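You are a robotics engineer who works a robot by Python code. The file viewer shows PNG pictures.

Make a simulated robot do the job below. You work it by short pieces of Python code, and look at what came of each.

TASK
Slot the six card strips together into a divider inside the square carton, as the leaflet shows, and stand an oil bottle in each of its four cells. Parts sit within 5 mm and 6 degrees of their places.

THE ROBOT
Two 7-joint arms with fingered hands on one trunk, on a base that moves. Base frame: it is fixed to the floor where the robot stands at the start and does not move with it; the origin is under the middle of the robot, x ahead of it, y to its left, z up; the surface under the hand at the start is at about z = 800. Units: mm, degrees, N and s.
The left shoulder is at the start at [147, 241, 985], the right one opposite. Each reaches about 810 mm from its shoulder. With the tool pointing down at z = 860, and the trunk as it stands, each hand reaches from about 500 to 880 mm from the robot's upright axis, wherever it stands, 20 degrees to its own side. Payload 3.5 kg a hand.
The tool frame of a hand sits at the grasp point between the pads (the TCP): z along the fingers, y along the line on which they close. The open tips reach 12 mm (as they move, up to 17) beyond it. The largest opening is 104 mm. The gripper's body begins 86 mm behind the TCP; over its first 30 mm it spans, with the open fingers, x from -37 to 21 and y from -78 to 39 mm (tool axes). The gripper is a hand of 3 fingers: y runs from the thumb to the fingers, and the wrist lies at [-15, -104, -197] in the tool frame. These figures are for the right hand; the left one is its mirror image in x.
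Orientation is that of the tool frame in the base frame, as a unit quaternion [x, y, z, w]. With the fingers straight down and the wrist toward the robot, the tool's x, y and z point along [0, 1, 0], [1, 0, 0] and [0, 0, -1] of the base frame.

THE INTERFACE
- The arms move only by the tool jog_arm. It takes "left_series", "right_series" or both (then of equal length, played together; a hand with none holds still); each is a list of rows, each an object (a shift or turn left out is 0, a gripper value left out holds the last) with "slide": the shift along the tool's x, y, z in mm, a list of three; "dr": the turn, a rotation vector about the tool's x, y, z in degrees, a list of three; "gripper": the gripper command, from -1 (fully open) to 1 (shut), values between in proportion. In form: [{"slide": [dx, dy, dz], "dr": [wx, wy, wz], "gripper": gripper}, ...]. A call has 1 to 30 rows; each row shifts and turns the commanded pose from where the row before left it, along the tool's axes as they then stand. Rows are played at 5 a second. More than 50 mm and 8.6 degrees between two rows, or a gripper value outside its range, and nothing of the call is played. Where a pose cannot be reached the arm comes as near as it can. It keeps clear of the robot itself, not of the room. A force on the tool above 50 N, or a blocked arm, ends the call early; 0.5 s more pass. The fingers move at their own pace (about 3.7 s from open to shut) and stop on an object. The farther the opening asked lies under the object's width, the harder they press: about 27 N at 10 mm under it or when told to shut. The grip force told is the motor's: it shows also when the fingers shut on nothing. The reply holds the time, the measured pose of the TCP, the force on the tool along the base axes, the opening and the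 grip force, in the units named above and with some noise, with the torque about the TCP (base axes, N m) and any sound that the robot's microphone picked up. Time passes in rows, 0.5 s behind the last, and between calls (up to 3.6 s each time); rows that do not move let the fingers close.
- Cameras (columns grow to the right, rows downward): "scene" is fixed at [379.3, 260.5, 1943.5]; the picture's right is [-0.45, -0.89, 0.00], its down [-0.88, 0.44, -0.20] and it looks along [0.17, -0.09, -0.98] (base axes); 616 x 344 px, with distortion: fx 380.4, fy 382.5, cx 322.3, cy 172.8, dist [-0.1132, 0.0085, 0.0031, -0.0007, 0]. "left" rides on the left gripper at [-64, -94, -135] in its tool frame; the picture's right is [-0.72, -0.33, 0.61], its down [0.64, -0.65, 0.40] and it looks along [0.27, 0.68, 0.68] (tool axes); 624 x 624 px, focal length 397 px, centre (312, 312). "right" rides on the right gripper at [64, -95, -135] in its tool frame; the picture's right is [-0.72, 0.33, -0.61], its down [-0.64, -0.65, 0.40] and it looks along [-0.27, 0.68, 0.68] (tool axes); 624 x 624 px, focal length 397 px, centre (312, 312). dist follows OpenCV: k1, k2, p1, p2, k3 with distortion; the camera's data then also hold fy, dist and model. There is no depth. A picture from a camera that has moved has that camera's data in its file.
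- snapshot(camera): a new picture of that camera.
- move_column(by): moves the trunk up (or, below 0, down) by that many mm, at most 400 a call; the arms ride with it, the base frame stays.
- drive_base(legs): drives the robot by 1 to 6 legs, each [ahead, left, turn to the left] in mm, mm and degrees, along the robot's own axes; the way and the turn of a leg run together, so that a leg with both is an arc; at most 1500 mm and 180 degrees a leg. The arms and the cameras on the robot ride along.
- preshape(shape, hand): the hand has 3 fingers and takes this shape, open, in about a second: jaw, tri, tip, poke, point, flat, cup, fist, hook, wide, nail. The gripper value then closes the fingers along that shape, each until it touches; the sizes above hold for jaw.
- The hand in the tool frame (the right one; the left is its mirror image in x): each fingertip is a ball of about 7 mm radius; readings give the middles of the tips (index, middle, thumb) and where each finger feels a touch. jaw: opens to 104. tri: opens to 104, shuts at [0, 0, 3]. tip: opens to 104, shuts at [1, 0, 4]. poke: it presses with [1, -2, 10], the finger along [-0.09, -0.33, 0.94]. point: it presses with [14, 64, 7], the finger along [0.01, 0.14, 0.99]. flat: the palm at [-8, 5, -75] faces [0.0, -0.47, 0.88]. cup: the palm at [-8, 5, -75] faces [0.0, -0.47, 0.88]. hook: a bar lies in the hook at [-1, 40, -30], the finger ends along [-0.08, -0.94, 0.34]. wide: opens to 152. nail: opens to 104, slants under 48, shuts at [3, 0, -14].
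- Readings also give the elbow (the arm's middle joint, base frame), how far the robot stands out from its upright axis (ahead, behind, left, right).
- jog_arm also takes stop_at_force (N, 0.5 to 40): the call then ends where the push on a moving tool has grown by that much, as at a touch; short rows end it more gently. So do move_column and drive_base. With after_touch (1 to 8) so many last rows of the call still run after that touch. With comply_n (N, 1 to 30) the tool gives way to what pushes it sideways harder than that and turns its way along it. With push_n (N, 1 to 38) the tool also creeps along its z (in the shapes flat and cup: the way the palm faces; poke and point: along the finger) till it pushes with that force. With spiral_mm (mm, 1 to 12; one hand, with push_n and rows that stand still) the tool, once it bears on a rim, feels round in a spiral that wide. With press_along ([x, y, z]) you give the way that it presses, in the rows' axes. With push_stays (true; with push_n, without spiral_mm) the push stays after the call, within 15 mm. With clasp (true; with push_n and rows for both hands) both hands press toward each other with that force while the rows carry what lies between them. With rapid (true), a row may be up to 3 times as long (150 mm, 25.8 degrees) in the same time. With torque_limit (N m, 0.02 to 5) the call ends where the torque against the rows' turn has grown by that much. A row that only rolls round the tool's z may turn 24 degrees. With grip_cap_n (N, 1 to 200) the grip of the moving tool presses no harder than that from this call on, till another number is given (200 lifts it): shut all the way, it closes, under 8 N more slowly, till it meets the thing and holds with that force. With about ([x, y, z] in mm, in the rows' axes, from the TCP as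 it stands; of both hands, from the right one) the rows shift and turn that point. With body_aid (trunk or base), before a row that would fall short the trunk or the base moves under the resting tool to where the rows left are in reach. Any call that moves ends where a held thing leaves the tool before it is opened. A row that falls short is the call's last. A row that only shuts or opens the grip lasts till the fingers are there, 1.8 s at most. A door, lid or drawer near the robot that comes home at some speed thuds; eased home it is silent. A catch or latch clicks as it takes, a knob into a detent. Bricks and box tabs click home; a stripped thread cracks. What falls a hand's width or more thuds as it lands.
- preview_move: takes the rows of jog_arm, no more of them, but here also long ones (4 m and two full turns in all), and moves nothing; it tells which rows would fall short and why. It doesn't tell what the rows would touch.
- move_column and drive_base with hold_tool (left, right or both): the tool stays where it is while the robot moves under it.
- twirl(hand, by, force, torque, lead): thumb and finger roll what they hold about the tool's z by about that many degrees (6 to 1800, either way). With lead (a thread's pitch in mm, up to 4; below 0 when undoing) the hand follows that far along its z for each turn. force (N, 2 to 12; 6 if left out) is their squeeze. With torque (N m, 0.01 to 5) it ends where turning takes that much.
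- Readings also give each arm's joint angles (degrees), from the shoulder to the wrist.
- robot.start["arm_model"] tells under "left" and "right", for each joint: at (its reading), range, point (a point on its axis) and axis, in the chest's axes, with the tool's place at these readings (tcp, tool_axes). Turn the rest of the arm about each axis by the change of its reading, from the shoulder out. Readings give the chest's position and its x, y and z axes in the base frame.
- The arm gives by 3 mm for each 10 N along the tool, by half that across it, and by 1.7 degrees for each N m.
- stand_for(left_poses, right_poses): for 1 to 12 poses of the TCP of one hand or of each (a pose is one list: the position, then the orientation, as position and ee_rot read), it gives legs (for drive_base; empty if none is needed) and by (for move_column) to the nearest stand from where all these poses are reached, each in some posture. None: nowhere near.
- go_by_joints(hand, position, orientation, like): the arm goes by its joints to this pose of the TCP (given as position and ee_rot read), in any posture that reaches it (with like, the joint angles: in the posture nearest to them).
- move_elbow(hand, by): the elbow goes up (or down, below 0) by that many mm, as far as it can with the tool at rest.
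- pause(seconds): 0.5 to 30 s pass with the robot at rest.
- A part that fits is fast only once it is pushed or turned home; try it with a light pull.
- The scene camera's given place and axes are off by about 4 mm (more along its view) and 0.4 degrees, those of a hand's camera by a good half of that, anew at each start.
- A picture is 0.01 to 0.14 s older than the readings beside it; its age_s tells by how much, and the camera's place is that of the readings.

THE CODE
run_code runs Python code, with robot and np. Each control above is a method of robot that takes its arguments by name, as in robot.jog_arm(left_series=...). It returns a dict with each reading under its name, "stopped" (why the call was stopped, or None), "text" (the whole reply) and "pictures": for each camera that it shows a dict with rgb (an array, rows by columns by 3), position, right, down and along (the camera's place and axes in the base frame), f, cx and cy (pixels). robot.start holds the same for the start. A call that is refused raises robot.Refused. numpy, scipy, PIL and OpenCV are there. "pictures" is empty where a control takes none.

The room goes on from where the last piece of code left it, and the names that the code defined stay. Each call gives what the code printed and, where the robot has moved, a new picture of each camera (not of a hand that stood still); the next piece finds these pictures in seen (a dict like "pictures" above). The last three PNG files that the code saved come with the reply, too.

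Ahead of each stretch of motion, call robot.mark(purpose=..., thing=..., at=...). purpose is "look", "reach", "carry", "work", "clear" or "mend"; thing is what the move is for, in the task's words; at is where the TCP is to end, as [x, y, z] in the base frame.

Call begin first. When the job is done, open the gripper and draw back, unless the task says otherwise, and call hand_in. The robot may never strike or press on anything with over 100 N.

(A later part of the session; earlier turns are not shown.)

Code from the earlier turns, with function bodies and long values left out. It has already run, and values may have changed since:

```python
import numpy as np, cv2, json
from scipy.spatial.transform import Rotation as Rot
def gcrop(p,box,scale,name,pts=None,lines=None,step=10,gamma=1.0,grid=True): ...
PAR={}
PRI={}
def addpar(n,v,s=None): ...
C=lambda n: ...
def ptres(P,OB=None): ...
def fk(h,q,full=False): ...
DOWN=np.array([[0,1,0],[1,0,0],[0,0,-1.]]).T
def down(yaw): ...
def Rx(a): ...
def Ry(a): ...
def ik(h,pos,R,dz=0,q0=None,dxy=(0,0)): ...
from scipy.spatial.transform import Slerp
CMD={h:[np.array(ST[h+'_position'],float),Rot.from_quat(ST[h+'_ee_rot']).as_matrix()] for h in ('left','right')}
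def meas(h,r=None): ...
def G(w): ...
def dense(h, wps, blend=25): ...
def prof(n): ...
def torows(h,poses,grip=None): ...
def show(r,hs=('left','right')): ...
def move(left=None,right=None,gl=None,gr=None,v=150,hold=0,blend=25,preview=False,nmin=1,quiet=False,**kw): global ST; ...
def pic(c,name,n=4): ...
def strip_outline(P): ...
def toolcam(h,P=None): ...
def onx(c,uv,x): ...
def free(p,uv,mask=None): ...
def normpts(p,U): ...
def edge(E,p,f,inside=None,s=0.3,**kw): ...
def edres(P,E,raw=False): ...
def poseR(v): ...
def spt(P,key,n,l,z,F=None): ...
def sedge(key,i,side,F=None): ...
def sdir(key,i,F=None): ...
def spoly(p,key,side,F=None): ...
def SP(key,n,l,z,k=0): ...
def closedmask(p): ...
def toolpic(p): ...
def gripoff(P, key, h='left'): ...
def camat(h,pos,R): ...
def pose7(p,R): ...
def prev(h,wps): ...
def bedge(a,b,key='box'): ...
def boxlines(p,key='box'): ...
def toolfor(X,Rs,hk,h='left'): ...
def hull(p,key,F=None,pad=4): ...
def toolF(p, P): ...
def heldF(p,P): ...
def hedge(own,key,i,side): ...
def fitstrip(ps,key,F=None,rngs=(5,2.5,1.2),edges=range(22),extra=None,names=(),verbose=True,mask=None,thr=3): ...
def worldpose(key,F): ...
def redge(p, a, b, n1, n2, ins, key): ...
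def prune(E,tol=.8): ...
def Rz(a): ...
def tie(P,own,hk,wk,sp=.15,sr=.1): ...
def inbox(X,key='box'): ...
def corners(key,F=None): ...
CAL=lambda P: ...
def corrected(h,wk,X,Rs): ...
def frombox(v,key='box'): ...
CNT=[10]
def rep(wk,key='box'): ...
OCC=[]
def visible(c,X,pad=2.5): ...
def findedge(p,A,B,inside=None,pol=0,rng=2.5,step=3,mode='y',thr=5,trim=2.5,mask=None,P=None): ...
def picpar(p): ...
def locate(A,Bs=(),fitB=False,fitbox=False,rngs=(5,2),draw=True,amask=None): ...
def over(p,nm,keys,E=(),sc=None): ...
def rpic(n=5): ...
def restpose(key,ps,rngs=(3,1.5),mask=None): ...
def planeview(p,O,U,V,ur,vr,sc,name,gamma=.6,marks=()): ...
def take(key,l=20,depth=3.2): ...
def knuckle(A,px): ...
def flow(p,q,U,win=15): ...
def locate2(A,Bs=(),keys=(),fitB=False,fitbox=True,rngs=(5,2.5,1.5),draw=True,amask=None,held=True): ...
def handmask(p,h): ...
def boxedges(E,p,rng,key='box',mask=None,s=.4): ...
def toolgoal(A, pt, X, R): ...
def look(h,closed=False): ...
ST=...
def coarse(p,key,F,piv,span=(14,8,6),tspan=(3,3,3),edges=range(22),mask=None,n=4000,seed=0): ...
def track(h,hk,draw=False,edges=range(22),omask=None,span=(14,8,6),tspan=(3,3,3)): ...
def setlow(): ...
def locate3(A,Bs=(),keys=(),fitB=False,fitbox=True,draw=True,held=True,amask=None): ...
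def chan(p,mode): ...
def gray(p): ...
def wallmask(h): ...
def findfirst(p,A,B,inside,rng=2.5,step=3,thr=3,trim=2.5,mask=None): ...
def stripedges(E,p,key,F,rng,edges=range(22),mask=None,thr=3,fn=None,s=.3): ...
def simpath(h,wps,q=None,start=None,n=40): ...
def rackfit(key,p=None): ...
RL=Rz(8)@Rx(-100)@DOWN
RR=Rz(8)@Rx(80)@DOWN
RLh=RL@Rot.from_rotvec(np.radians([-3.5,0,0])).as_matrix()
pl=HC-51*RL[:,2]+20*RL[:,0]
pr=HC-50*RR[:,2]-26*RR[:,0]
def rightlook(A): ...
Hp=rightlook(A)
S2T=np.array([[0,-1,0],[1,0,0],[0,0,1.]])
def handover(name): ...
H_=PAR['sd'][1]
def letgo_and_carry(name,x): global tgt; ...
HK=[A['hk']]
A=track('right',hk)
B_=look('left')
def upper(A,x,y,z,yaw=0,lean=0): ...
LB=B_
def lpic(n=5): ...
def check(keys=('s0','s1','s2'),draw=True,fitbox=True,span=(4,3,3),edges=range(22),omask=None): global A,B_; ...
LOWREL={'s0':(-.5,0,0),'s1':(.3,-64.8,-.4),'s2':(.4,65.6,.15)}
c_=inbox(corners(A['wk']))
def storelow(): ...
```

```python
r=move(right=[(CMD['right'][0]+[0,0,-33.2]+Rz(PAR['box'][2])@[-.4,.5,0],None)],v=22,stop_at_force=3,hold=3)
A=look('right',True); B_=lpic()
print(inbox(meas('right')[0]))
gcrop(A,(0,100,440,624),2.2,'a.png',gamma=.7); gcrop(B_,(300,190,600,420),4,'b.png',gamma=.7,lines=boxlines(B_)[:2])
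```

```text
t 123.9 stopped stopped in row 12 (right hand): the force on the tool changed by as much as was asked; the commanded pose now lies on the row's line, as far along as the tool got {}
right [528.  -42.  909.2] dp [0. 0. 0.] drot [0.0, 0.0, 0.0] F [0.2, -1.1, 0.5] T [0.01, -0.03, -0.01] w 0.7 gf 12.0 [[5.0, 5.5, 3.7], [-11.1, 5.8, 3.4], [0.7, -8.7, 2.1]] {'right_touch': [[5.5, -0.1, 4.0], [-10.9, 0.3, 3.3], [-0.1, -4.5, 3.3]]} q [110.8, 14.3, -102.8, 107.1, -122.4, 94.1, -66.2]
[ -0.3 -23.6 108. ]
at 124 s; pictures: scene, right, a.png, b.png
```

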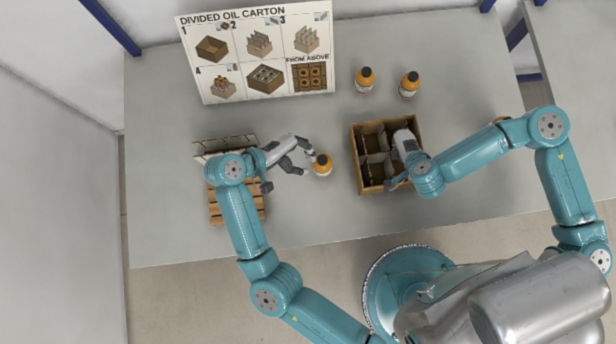

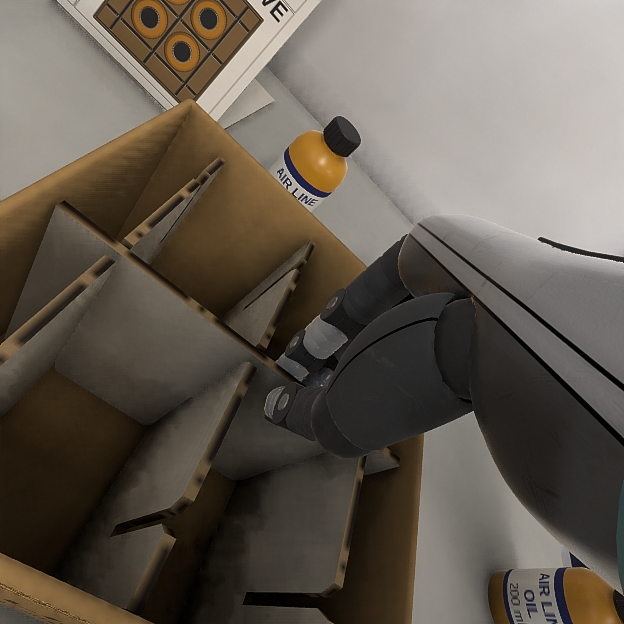

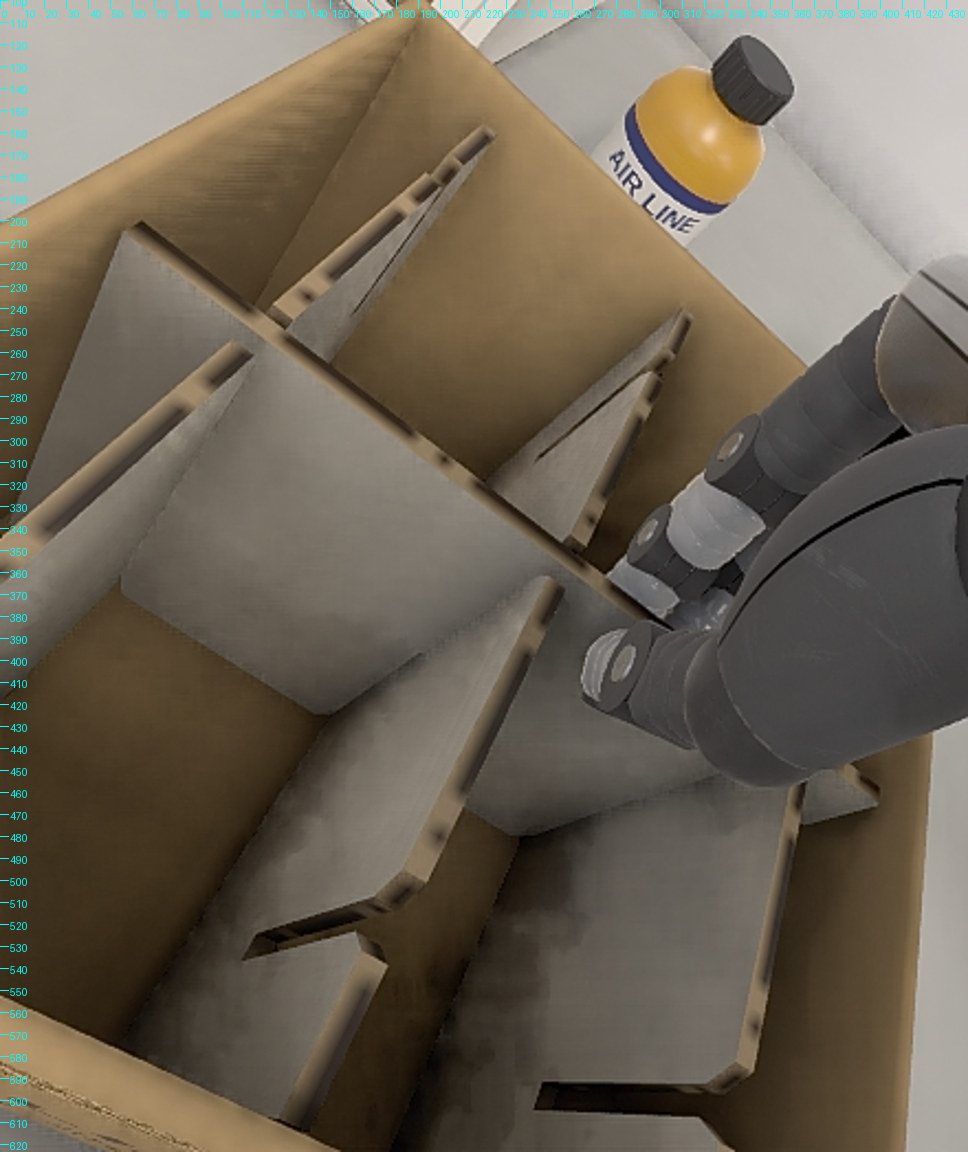

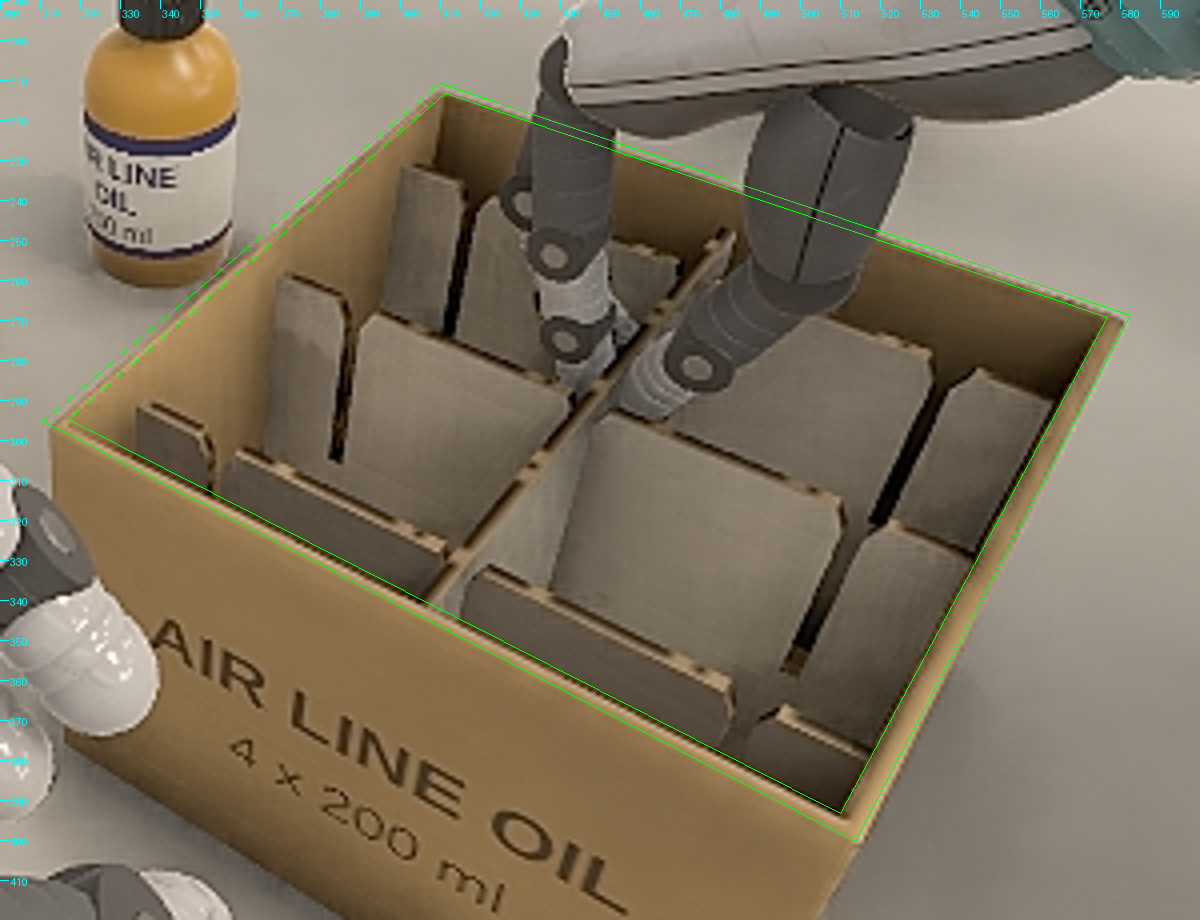

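```python
robot.mark(purpose='clear',thing='fourth card strip',at=(CMD['right'][0]+[0,0,90]).tolist())
move(right=[(CMD['right'][0],None)],gr=16,quiet=True)
r=move(right=[(CMD['right'][0]+[0,0,90],None)],gr=22,v=110)
for d in (65,80):
    print(d)
    for h,p,R in [('left',spt(PAR,'r5',1,20,107),down(-19)),('left',spt(PAR,'r5',1,20,150),down(-19)),('left',pl,RLh),('right',pr,RR),('right',frombox([-65,-25,242]),down(-17.6)),('right',frombox([-65,-25,120]),down(-17.6)),('right',(777,-80,905),down(-17)),('right',(456,-377,905),down(-17)),('right',(456,-377,905),down(-60))]:
        q,e,m,el=ik(h,p,R,dxy=(d,0)); print(h,np.array(p),q,'err %.1f margin %.0f'%(e,m))
print(ST['stands out'])
A=look('right'); B_=lpic(); addpar('u0',np.r_[frombox([0,-1,115.1]),PAR['box'][2],0,180],[20,20,20,5,5,5]); OCC.append('u0')
PAR['box']=np.array([535.3,-19.1,-17.78]); LOWREL={'s0':(-.5,-1,0),'s1':(0,-66,-.4),'s2':(0,64.5,0)}
locate3(A,[B_],['s0','s1','s2','u0'],held=False)
```

```text
t 126.9 stopped None {}
right [527.8 -41.7 997.5] dp [-0.2  0.3 -1.7] drot [-0.0, 0.0, -0.0] F [0.6, 0.2, 0.6] T [0.02, 0.01, 0.02] w 23.2 gf 0.1 [[6.2, 17.4, 3.5], [-10.6, 17.3, 3.9], [0.2, -18.5, 3.2]] {} q [119.3, 15.2, -95.1, 105.5, -112.7, 98.7, -72.9]
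65
left [786.  398.6 919.6] [ 91.5  34.3 -52.2  33.3  74.8 -66.  -27.8] err 0.0 margin 31
left [786.  398.6 962.6] [ 97.4  33.9 -55.2  31.5  76.3 -69.5 -27.2] err 0.0 margin 29
left [ 548.5  236.3 1061.4] [ 10.2  28.1  21.6 126.   94.6 -47.9  54.6] err 0.0 margin 18
right [ 562.5  136.8 1073.1] [  63.3   14.5  -51.2  112.8 -141.2   45.2  -79. ] err 0.0 margin 23
right [ 466.1  -23.1 1043.2] [142.4  11.9 -97.7 121.3 -86.   91.8 -56.9] err 0.0 margin 23
right [466.1 -23.1 921.2] [ 129.3    5.7 -110.   127.  -103.5   87.4  -41.9] err 0.0 margin 17
right [777 -80 905] [ 105.8    6.  -102.    53.5 -115.2   68.6 -107.6] err 0.0 margin 29
right [ 456 -377  905] [ 125.8   99.4 -115.3  144.  -125.7   75.6 -114.2] err 4.8 margin 0
right [ 456 -377  905] [ 106.5   79.   -98.7  143.3 -124.1  107.1  -59.7] err 0.0 margin 1
80
left [786.  398.6 919.6] [ 89.3  40.4 -56.3  44.7  77.8 -65.6 -21.5] err 0.0 margin 43
left [786.  398.6 962.6] [ 95.5  40.3 -59.6  43.6  79.8 -69.2 -20.7] err 0.0 margin 42
left [ 548.5  236.3 1061.4] [  7.2  27.6  23.8 128.8  95.4 -48.2  54.8] err 0.0 margin 15
right [ 562.5  136.8 1073.1] [  61.2   13.9  -50.4  116.1 -143.5   47.8  -78. ] err 0.0 margin 21
right [ 466.1  -23.1 1043.2] [143.3  11.4 -96.6 123.4 -84.4  92.2 -54.4] err 0.0 margin 21
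right [466.1 -23.1 921.2] [ 130.3    4.4 -109.5  129.2 -102.2   87.7  -38.8] err 0.0 margin 15
right [777 -80 905] [ 106.8    8.8 -102.8   60.7 -116.    70.2 -103.3] err 0.0 margin 32
right [ 456 -377  905] [ 146.5  105.1 -131.6  144.  -123.    80.9 -121. ] err 13.0 margin 0
right [ 456 -377  905] [ 141.2   76.2 -135.6  144.  -119.1  100.7  -55.4] err 7.1 margin 0
[663.0, 240.0, 467.0, 344.0]
pic [-0.55, -0.41, -1.24, -0.02, 0.09, 0.15] box [535.24, -19.34, -17.9] rms 0.27 tool-cmd [-0.3 -0.7  0.7] [0.07, -0.06, -0.14]
s0 angles [0.28, -0.05, -0.07] corners [[-89.5, -1.1, 4.7], [88.4, -0.2, 4.5], [-89.4, -1.0, 115.6], [88.5, -0.1, 115.4]]
s1 angles [-0.4, -0.03, 0.0] corners [[-89.0, -65.3, 4.6], [88.9, -66.5, 4.6], [-89.0, -65.2, 115.4], [88.9, -66.5, 115.5]]
s2 angles [0.01, -0.02, -0.04] corners [[-89.7, 64.6, 3.2], [88.2, 64.7, 3.1], [-89.6, 64.7, 114.1], [88.3, 64.7, 114.0]]
u0 angles [0.22, 1.43, 0.52] corners [[0.4, 88.0, 118.0], [1.1, -89.9, 116.4], [-2.3, 89.0, 7.1], [-1.7, -88.9, 5.5]]
at 127 s; pictures: scene, right, a.png, b.png
```

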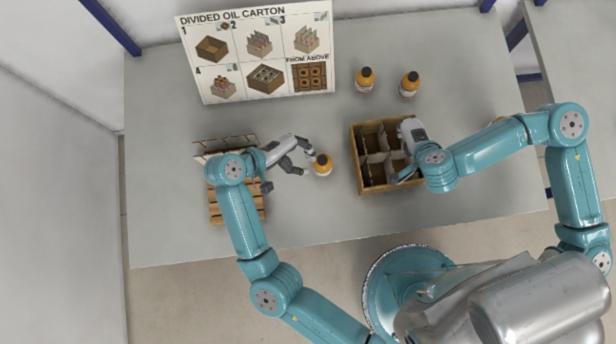

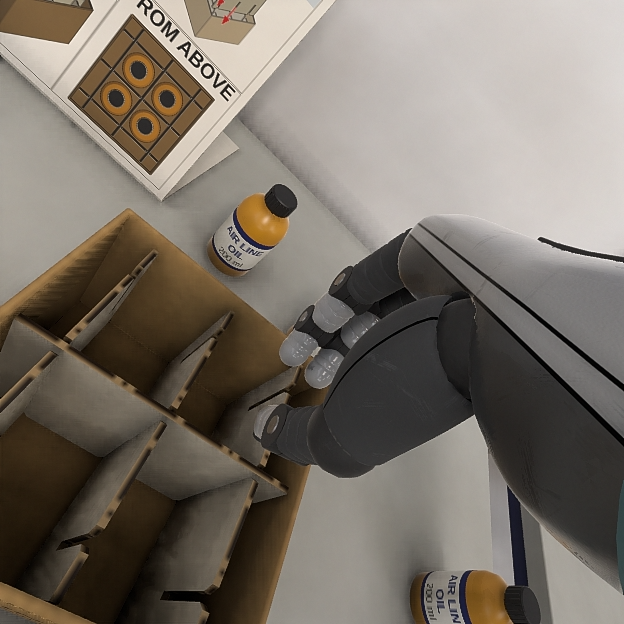

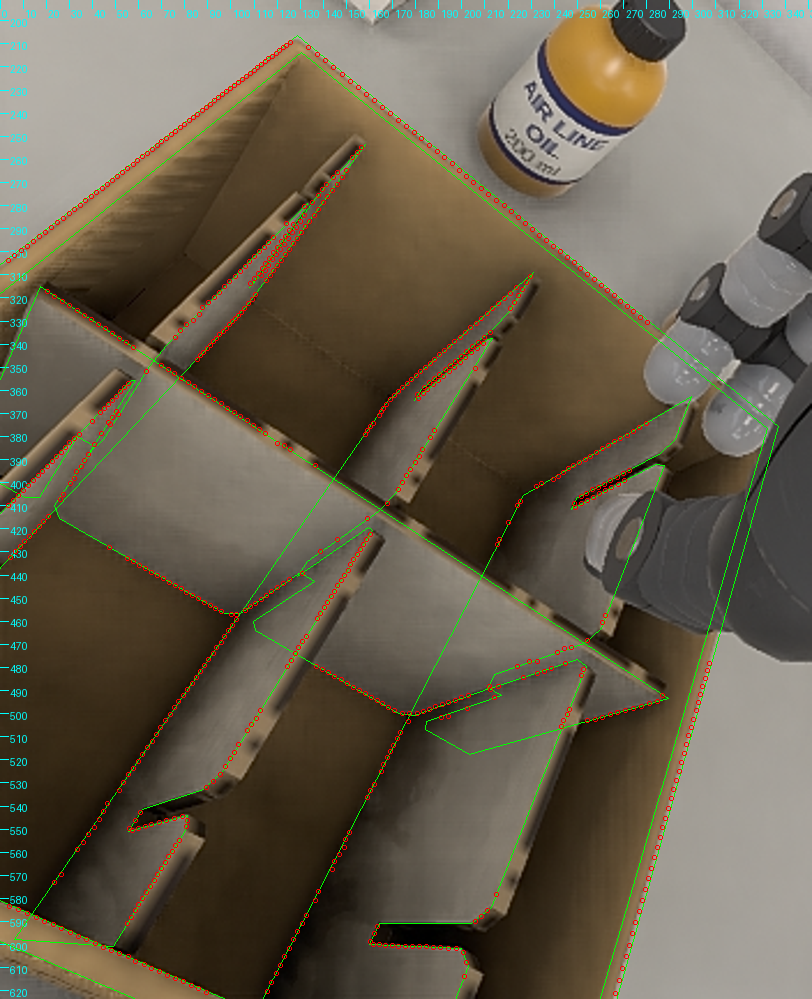

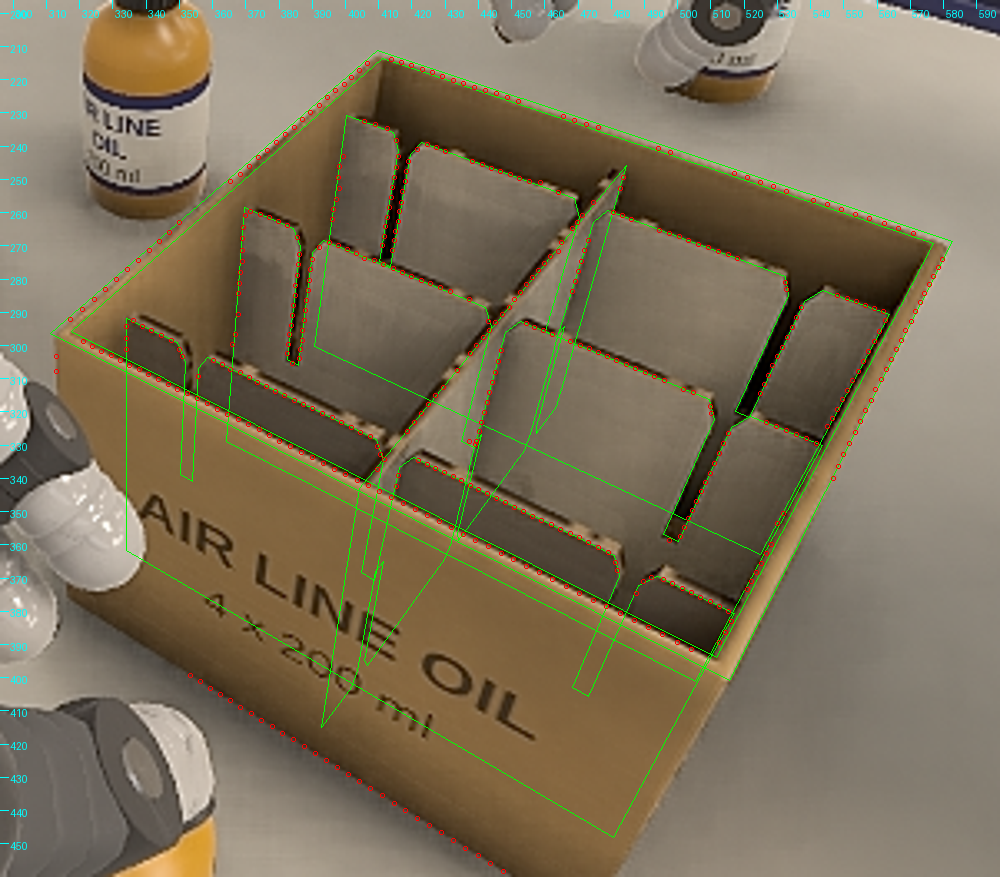

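```python
LOWREL={'s0':(-.5,-.7,.25),'s1':(-.1,-65.9,-.4),'s2':(-.6,64.6,0)}; UPREL={'u0':(-.4,-.7,0)}
def setlow():
    for k,(x,y,a) in LOWREL.items(): PAR[k]=np.r_[frombox([x,y,4.2]),PAR['box'][2]-90+a,0,0]; PRI[k]=(PAR[k].copy(),np.array([20,20,20,5,5,5.]))
    for k,(x,y,a) in UPREL.items(): PAR[k]=np.r_[frombox([x,y,115.1]),PAR['box'][2]+a,0,180]; PRI[k]=(PAR[k].copy(),np.array([20,20,20,5,5,5.]))
setlow()
g=spt(PAR,'r4',0,19,PAR['sd'][1]-4.5); Rg=down(-19)
robot.mark(purpose='reach',thing='fifth card strip',at=g.tolist())
b0=np.array(ST['robot x, y, heading'])
r=robot.drive_base(legs=[[65,20,0]]); ST=r; b1_=np.array(r['robot x, y, heading']); print(b0,b1_,r['chest position'])
for h in CMD:
    dR=Rz(b1_[2]-b0[2]); CMD[h]=[np.r_[b1_[:2],0]+dR@(CMD[h][0]-np.r_[b0[:2],0]),dR@CMD[h][1]]
show(r); assert r['stopped'] is None
wl=[(g+[-25,-30,62],Rg),(g+[0,0,25],Rg)]
move(left=wl,v=200,blend=30,preview=True)
```

```text
[ 0.6  0.2 -0.1] [64.5 20.  -0.1] [139.0, 20.2, 1120.8]
t 128.4 stopped None {}
left [ 644.1  225.4 1030.8] dp [0.2 0.6 0.8] drot [0.03, 0.19, 0.19] F [0.2, -1.0, -0.2] T [0.0, -0.03, -0.04] w 18.5 gf 0.1 [[-5.8, 15.6, 4.4], [11.6, 15.5, 4.5], [-0.2, -16.9, 3.1]] {} q [89.6, 34.2, -45.4, 55.0, 108.2, -96.4, -12.8]
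right [591.5 -21.2 998.1] dp [-0.4  1.  -1.1] drot [-0.0, 0.0, -0.0] F [-0.5, 0.4, 0.2] T [0.01, 0.02, 0.01] w 23.2 gf 0.0 [[6.2, 17.4, 3.5], [-10.6, 17.3, 3.9], [0.2, -18.5, 3.2]] {} q [119.3, 15.2, -95.1, 105.5, -112.7, 98.7, -72.9]
12 every row is in reach
left fingertips at the last pose, as now bent (base frame): [[760.0, 401.0, 939.0], [766.0, 417.0, 939.0], [731.0, 418.0, 941.0]]
at 128 s; pictures: scene, right, left
```

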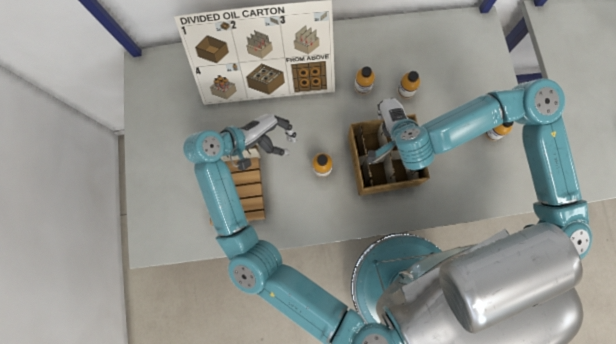

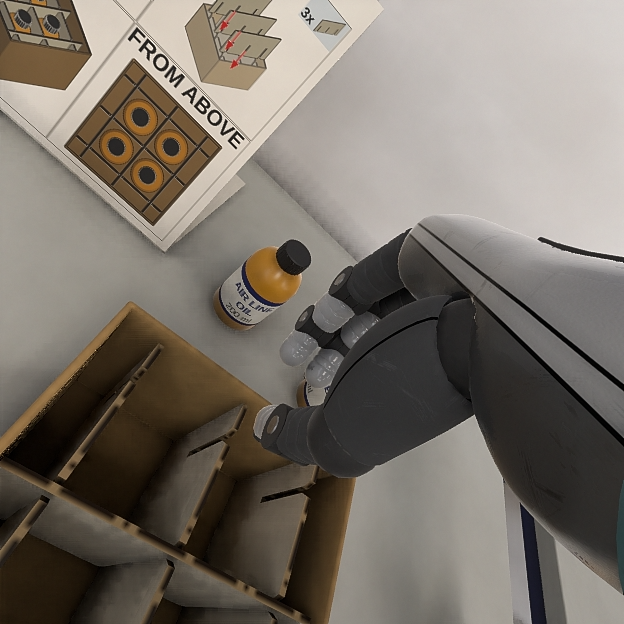

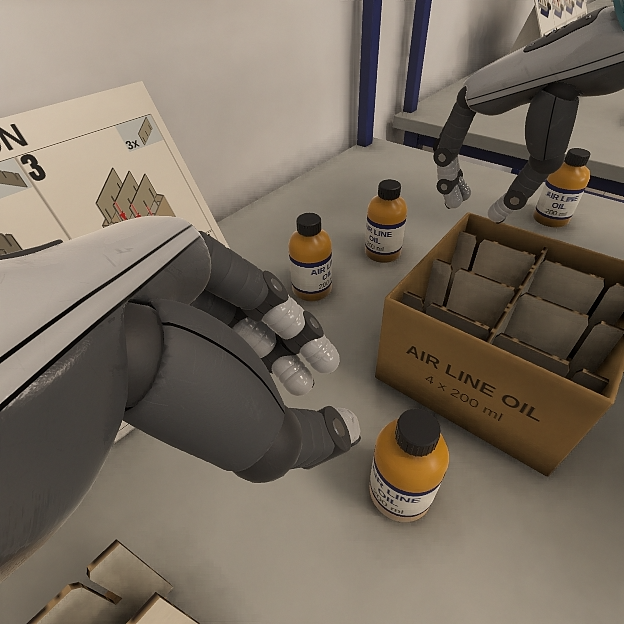

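```python
PL=look('left'); PR=look('right')
r=move(left=wl,v=200,blend=30,gl=13.5)
Kp=rackfit('r4')
HC=np.array([600,205,1090.]); pl=HC-51*RL[:,2]+20*RL[:,0]; pr=HC-50*RR[:,2]-26*RR[:,0]
simpath('left',[(g+[-45,10,125],Rg),(pl,RLh)]); q=simpath('right',[(pr,RR)]); 
for x in (65,-65): simpath('right',[(frombox([x,-26,245]),down(-17.6))],q,(pr,RR))
```

```text
t 131.1 stopped None {}
left [747.2 412.8 943.1] dp [ 0.2  1.7 -0.9] drot [-0.04, 0.25, 0.2] F [0.1, 0.2, -0.2] T [0.02, -0.02, 0.01] w 12.2 gf 0.0 [[-5.9, 13.6, 3.3], [10.8, 13.8, 4.3], [-0.2, -14.6, 2.4]] {} q [87.3, 46.0, -53.7, 58.2, 75.5, -69.8, -13.3]
r4 [740.17, 390.93, 812.97, -19.39, -0.33, 0.03] +- [0.09, 0.08, 0.15, 0.04, 0.07, 0.05]
rms 0.137946882851581 206
reported cam - commanded [ 0.6 -1.7 -1.5]
left end [ 16.3  63.2  -8.  117.9 145.8 -12.4  17.4] min margin 18
right end [  84.4   23.4  -73.   102.7 -139.7   25.4  -60.7] min margin 18
right end [ 126.6   24.4  -93.9  107.1 -103.2   95.4  -82.2] min margin 20
right end [130.1  16.9 -86.5 124.6 -91.9 105.1 -57.9] min margin 10
at 131 s; pictures: scene, left, b.png
```

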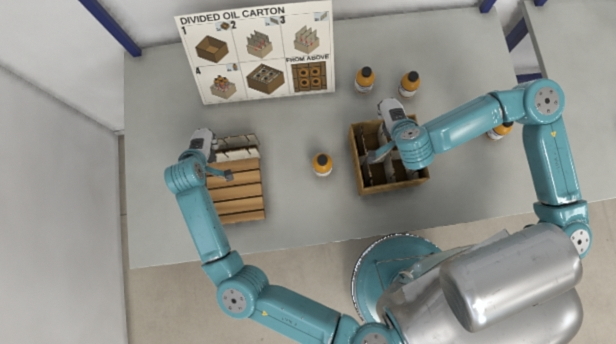

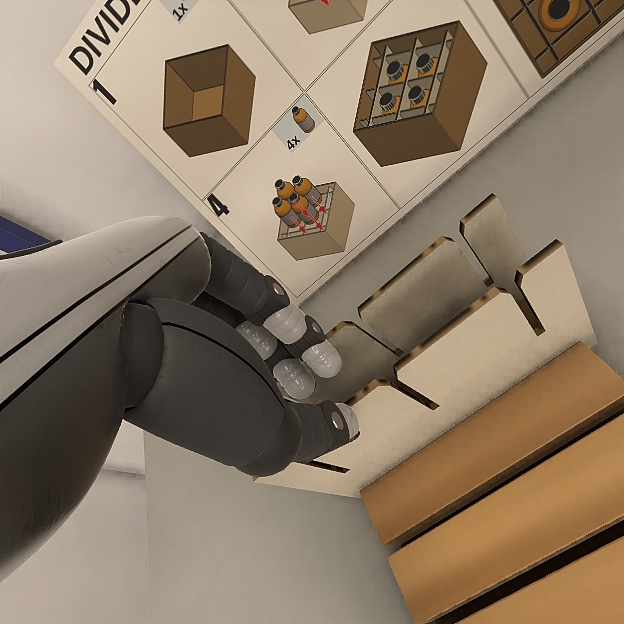

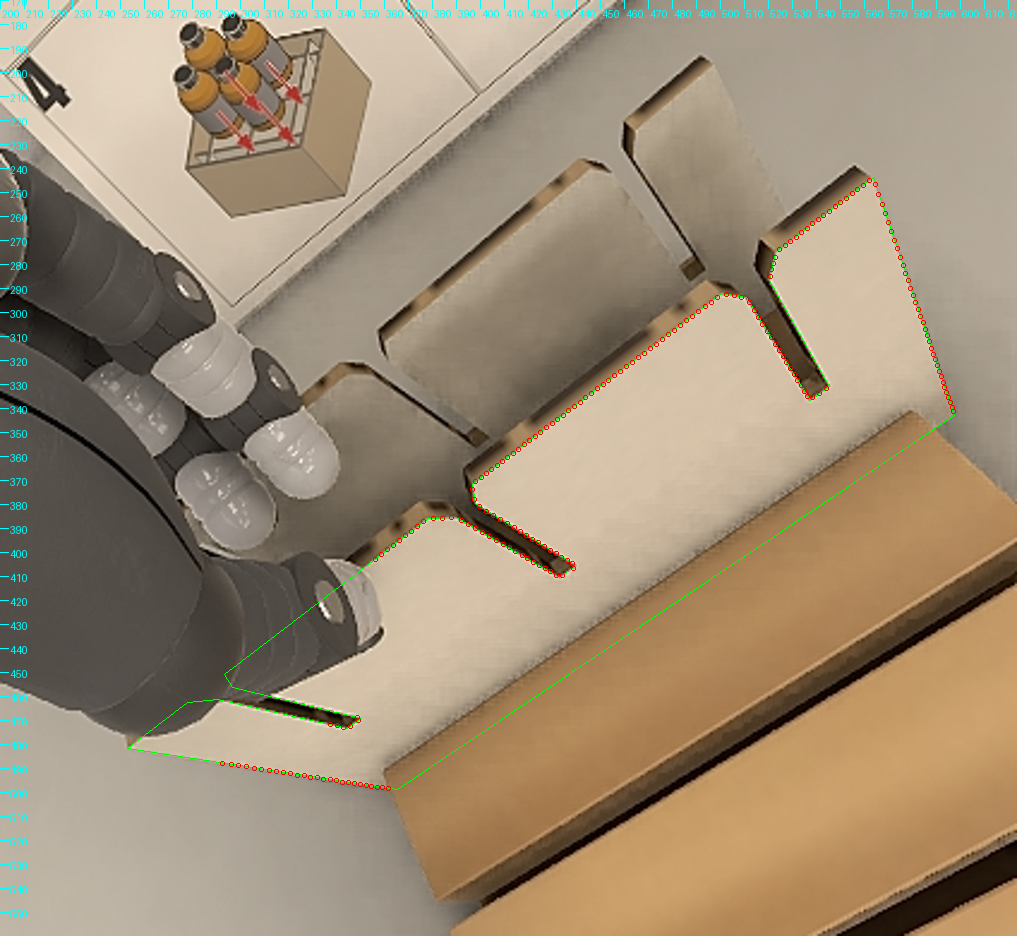

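```python
def take(key,l=20,depth=4.5):
    g=spt(PAR,key,.6,l,PAR['sd'][1]-depth)
    r=move(left=[(g+[0,0,14],down(PAR[key][3])),(g,None)],v=70,blend=5,quiet=True)
    r=move(left=[(g,None)],gl=0,hold=1,grip_cap_n=12)
    assert r['stopped'] is None and r['left_grasp_force']>6
def present(name):
    global A,Hp
    p0=CMD['left'][0]; wl=[(p0+[0,0,42],None),(p0+[-45,10,125],None),(pl,RLh)]; wr=[(pr-42*RR[:,2],RR)]
    robot.mark(purpose='carry',thing=name,at=pl.tolist())
    t=robot.preview_move(left_series=torows('left',[(np.array(p),CMD['left'][1] if R is None else R) for p,R in wl]))['text']; assert t.startswith('every'),t
    t=robot.preview_move(right_series=torows('right',wr))['text']; assert t.startswith('every'),t
    r=move(left=wl,right=wr,v=180,gr=22); assert r['stopped'] is None
    A=track('left','h6',draw='a.png'); Hp=rightlook(A)
    print('strip axes in right tool',np.round(CMD['right'][1].T@poseR(PAR['wr']),3).tolist(),CMD['right'][1].T@(PAR['wr'][:3]-CMD['right'][0]))
take('r4'); present('fifth card strip')
```

```text
t 132.9 stopped None {}
left [746.1 411.1 918.4] dp [-0.7  1.4 -1. ] drot [0.03, 0.16, 0.01] F [-0.3, 0.1, -0.5] T [0.02, -0.01, 0.03] w 1.2 gf 12.3 [[-5.4, 5.7, 4.0], [10.9, 6.2, 2.7], [0.4, -8.5, 3.1]] {'left_mean force': [0.02, 0.08, 0.14], 'left_touch': [[-6.2, 0.8, 3.7], [10.9, 0.5, 2.9], [-0.2, -2.7, 3.9]]} q [84.2, 46.0, -53.4, 58.5, 75.5, -67.2, -14.2]
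t 137.6 stopped None {}
left [ 595.4  251.8 1062.2] dp [1.9 0.5 0.8] drot [-0.16, 0.51, 0.21] F [0.1, 0.2, 0.2] T [0.04, 0.02, 0.01] w 0.1 gf 12.5 [[-7.0, 5.6, 3.5], [10.0, 7.4, 4.0], [0.4, -8.5, 3.1]] {'left_touch': [[-6.8, 0.0, 3.3], [11.4, 1.7, 3.2], [-0.3, -3.1, 3.5]]} q [15.7, 61.1, -6.0, 117.7, 136.3, -13.8, 26.2]
right [ 613.2  110.3 1080.7] dp [-0.  -0.5  0.3] drot [0.11, 0.02, 0.06] F [-0.2, -0.8, 0.8] T [0.02, 0.01, 0.0] w 23.2 gf 0.0 [[6.2, 17.4, 3.5], [-10.6, 17.3, 3.9], [0.2, -18.5, 3.2]] {} q [84.5, 30.1, -71.8, 105.0, -130.1, 22.9, -68.6]
in hand [-11.28, -19.69, -105.61, -4.89, 4.51, 0.34] n 365 rms 0.13
n 196 right-left [-0.2 -0.3  2.1] [-0.   0.1 -0.2]
strip axes in right tool [[0.076, -0.997, 0.012], [0.997, 0.076, 0.014], [-0.015, 0.011, 1.0]] [28.2 -1.9 36.6]
at 138 s; pictures: scene, right, left, a.png, b.png
```

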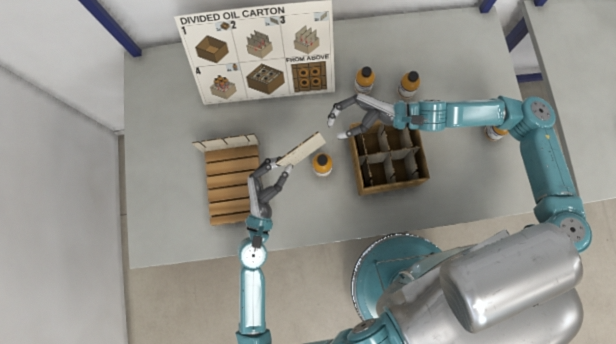

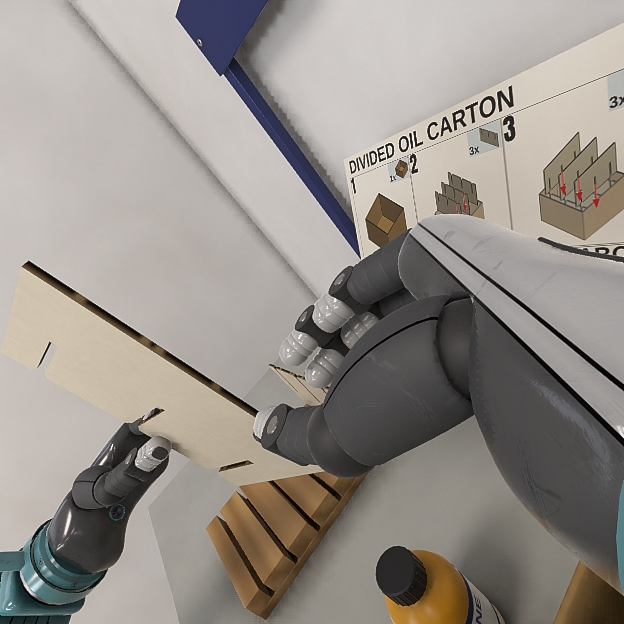

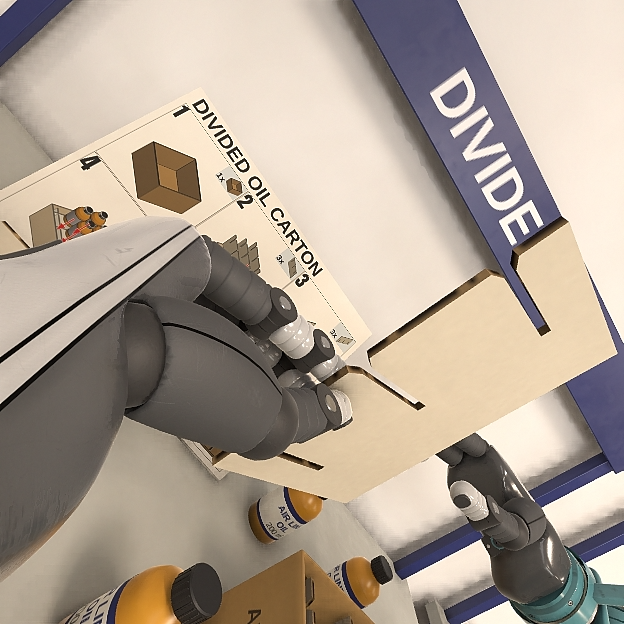

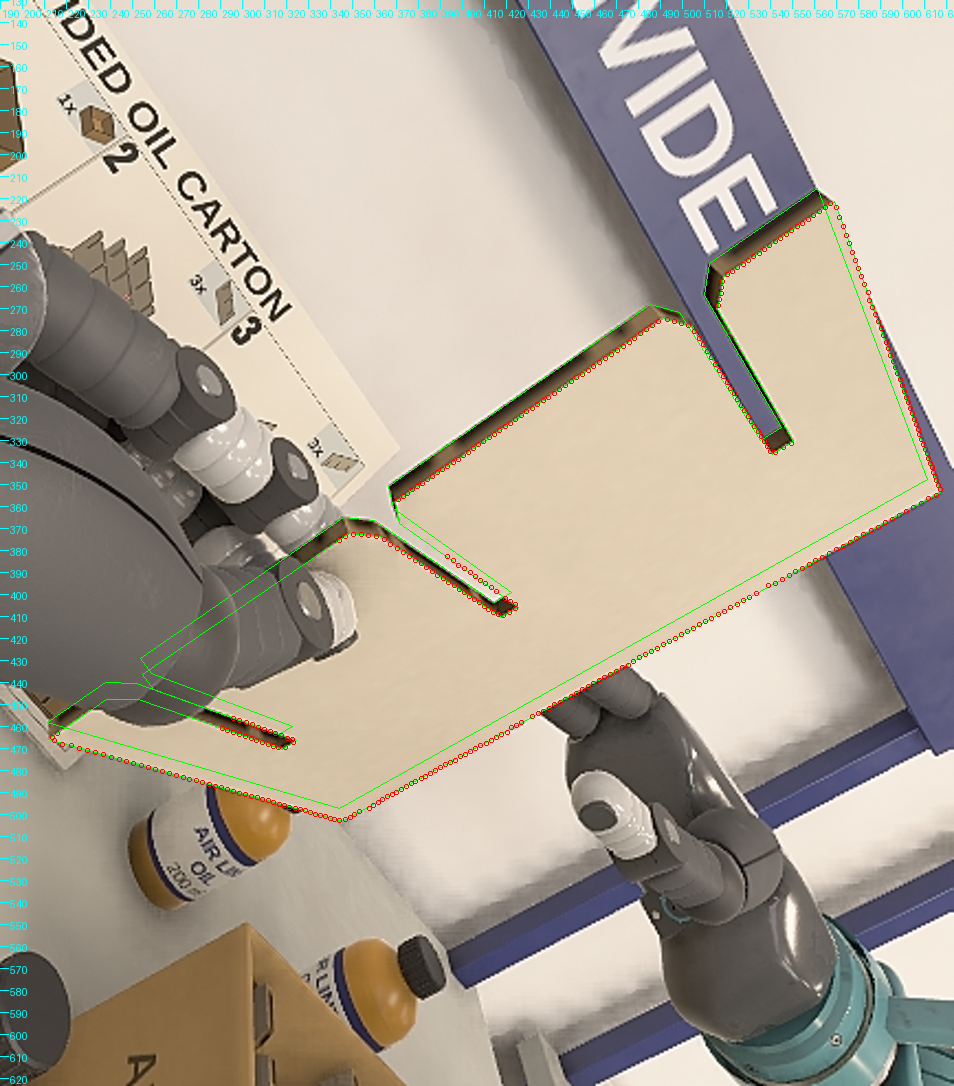

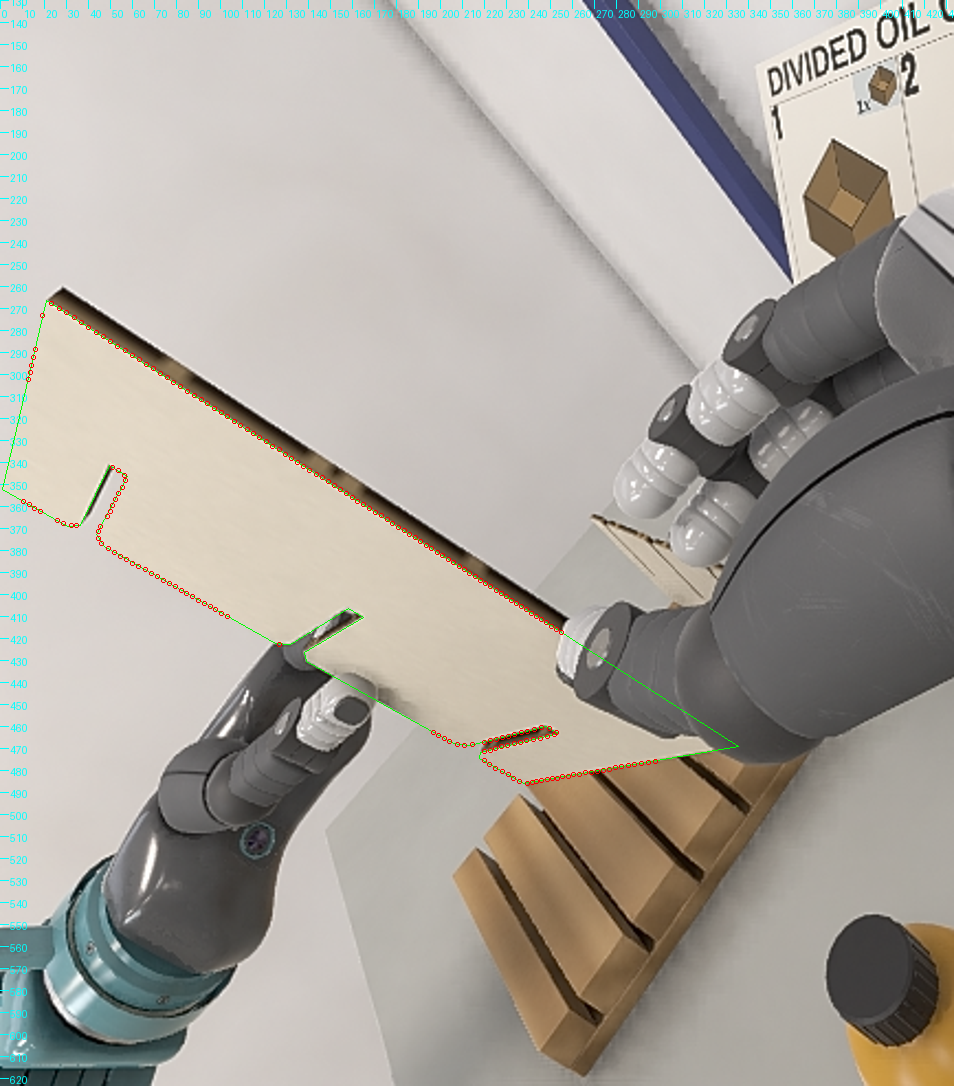

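```python
def handover(name,depth=3.5):
    global A
    Rg=poseR(PAR['wr'])@S2T.T@Rot.from_rotvec(np.radians([-2.5,0,0])).as_matrix(); g=spt(PAR,'wr',-.3,26,depth)
    robot.mark(purpose='reach',thing=name,at=g.tolist())
    r=move(right=[(g-20*Rg[:,2],Rg),(g,Rg)],v=70,blend=8,quiet=True)
    r=move(right=[(g,None)],gr=0,hold=1,grip_cap_n=12)
    assert r['stopped'] is None and r['right_grasp_force']>6
    A=track('right','hR',span=(4,3,2)); HK[0]=A['hk']
    assert PAR[A['hk']][2]>2.5 and abs(gripoff(PAR,A['hk'],'right'))<5
handover('fifth card strip')
LW=(np.array([605,205,1030.]),Rz(-55)@Rx(-38)@DOWN); Ru=Rz(PAR['box'][2]+10)@Rx(180)
def letgo_and_carry(name,x):
    robot.mark(purpose='clear',thing=name,at=(CMD['left'][0]-25*CMD['left'][1][:,2]).tolist())
    move(left=[(CMD['left'][0],None)],gl=18,quiet=True)
    r=move(left=[(CMD['left'][0]-25*CMD['left'][1][:,2],None)],v=90,quiet=True); assert r['stopped'] is None and r['right_grasp_force']>6
    A=track('right',HK[0])
    tgt=toolfor(frombox([x,0,136+H_]),Ru,A['hk'],'right')
    Rm=Slerp([0,1],Rot.from_matrix([CMD['right'][1],tgt[1]]))(.8).as_matrix()
    wr=[(CMD['right'][0]+.8*(tgt[0]-CMD['right'][0])+[0,0,30],Rm),tgt]
    wl=[((605,280,1040),Slerp([0,1],Rot.from_matrix([CMD['left'][1],LW[1]]))(.6).as_matrix()),LW]
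    robot.mark(purpose='carry',thing=name,at=(tgt[0]-[0,0,115]).tolist())
    t=robot.preview_move(left_series=torows('left',[(np.array(p,float),R) for p,R in wl]),right_series=torows('right',wr))['text']; assert t.startswith('every'),t
    r=move(left=wl,right=wr,v=150); assert r['stopped'] is None
    return A['hk']
XF=65.0
hk=letgo_and_carry('fifth card strip',XF)
A=track('right',hk); LB=B_=look('left'); setlow(); locate3(A,[B_],[],fitB=True,fitbox=False)
```

```text
t 141.0 stopped None {}
right [ 608.6  151.3 1075.8] dp [1.1 0.7 0.2] drot [-0.1, 0.05, -0.03] F [-0.5, 0.9, 0.1] T [-0.01, -0.05, -0.04] w 0.7 gf 11.5 [[5.8, 6.2, 4.4], [-10.5, 4.9, 3.5], [0.1, -7.6, 2.4]] {'right_mean force': [0.13, -0.08, -0.06], 'right_touch': [[6.1, 1.4, 3.0], [-10.3, 0.6, 4.2], [0.6, -2.5, 2.8]]} q [76.1, 21.1, -65.3, 104.5, -147.6, 29.0, -64.8]
in hand [2.59, 23.3, 5.02, -5.64, 2.8, 181.62] n 323 rms 0.11
in hand [3.07, 23.38, 5.36, -6.76, 3.63, 182.22] n 325 rms 0.1
t 147.4 stopped None {}
left [ 605.8  205.5 1030.5] dp [0.8 0.5 0.5] drot [-0.36, 0.24, 0.31] F [-0.2, 0.8, -0.3] T [0.0, -0.02, -0.03] w 18.6 gf 0.2 [[-5.7, 16.3, 3.7], [10.7, 16.0, 4.9], [-0.3, -17.4, 3.6]] {} q [83.3, 35.7, -39.3, 68.5, 108.0, -98.0, -6.9]
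right [ 594.6  -61.6 1043.4] dp [ 0.7  1.3 -0.3] drot [-0.09, -0.24, 0.1] F [-0.4, 0.3, -0.4] T [-0.03, -0.02, 0.0] w 0.0 gf 12.0 [[5.8, 6.2, 4.4], [-11.0, 4.5, 2.7], [-0.2, -8.6, 3.1]] {'right_touch': [[5.4, 2.0, 2.9], [-10.3, -0.5, 3.0], [-0.1, -3.8, 2.8]]} q [122.3, 28.6, -90.2, 111.7, -110.4, 90.2, -97.2]
in hand [3.39, 23.35, 4.62, -8.23, 2.44, 181.08] n 329 rms 0.11
pic [0.69, -0.01, -0.3, -0.11, -0.04, 0.02] box [535.24, -19.34, -17.9] rms 0.18 tool-cmd [ 1.  -0.5  1.2] [-0.02, -0.27, 0.06]
w98 angles [8.63, -1.44, -1.02] corners [[53.2, 87.8, 245.8], [79.8, -88.1, 249.0], [56.2, 86.3, 135.0], [82.9, -89.6, 138.2]]
at 147 s; pictures: scene, right, left, a.png, b.png
```

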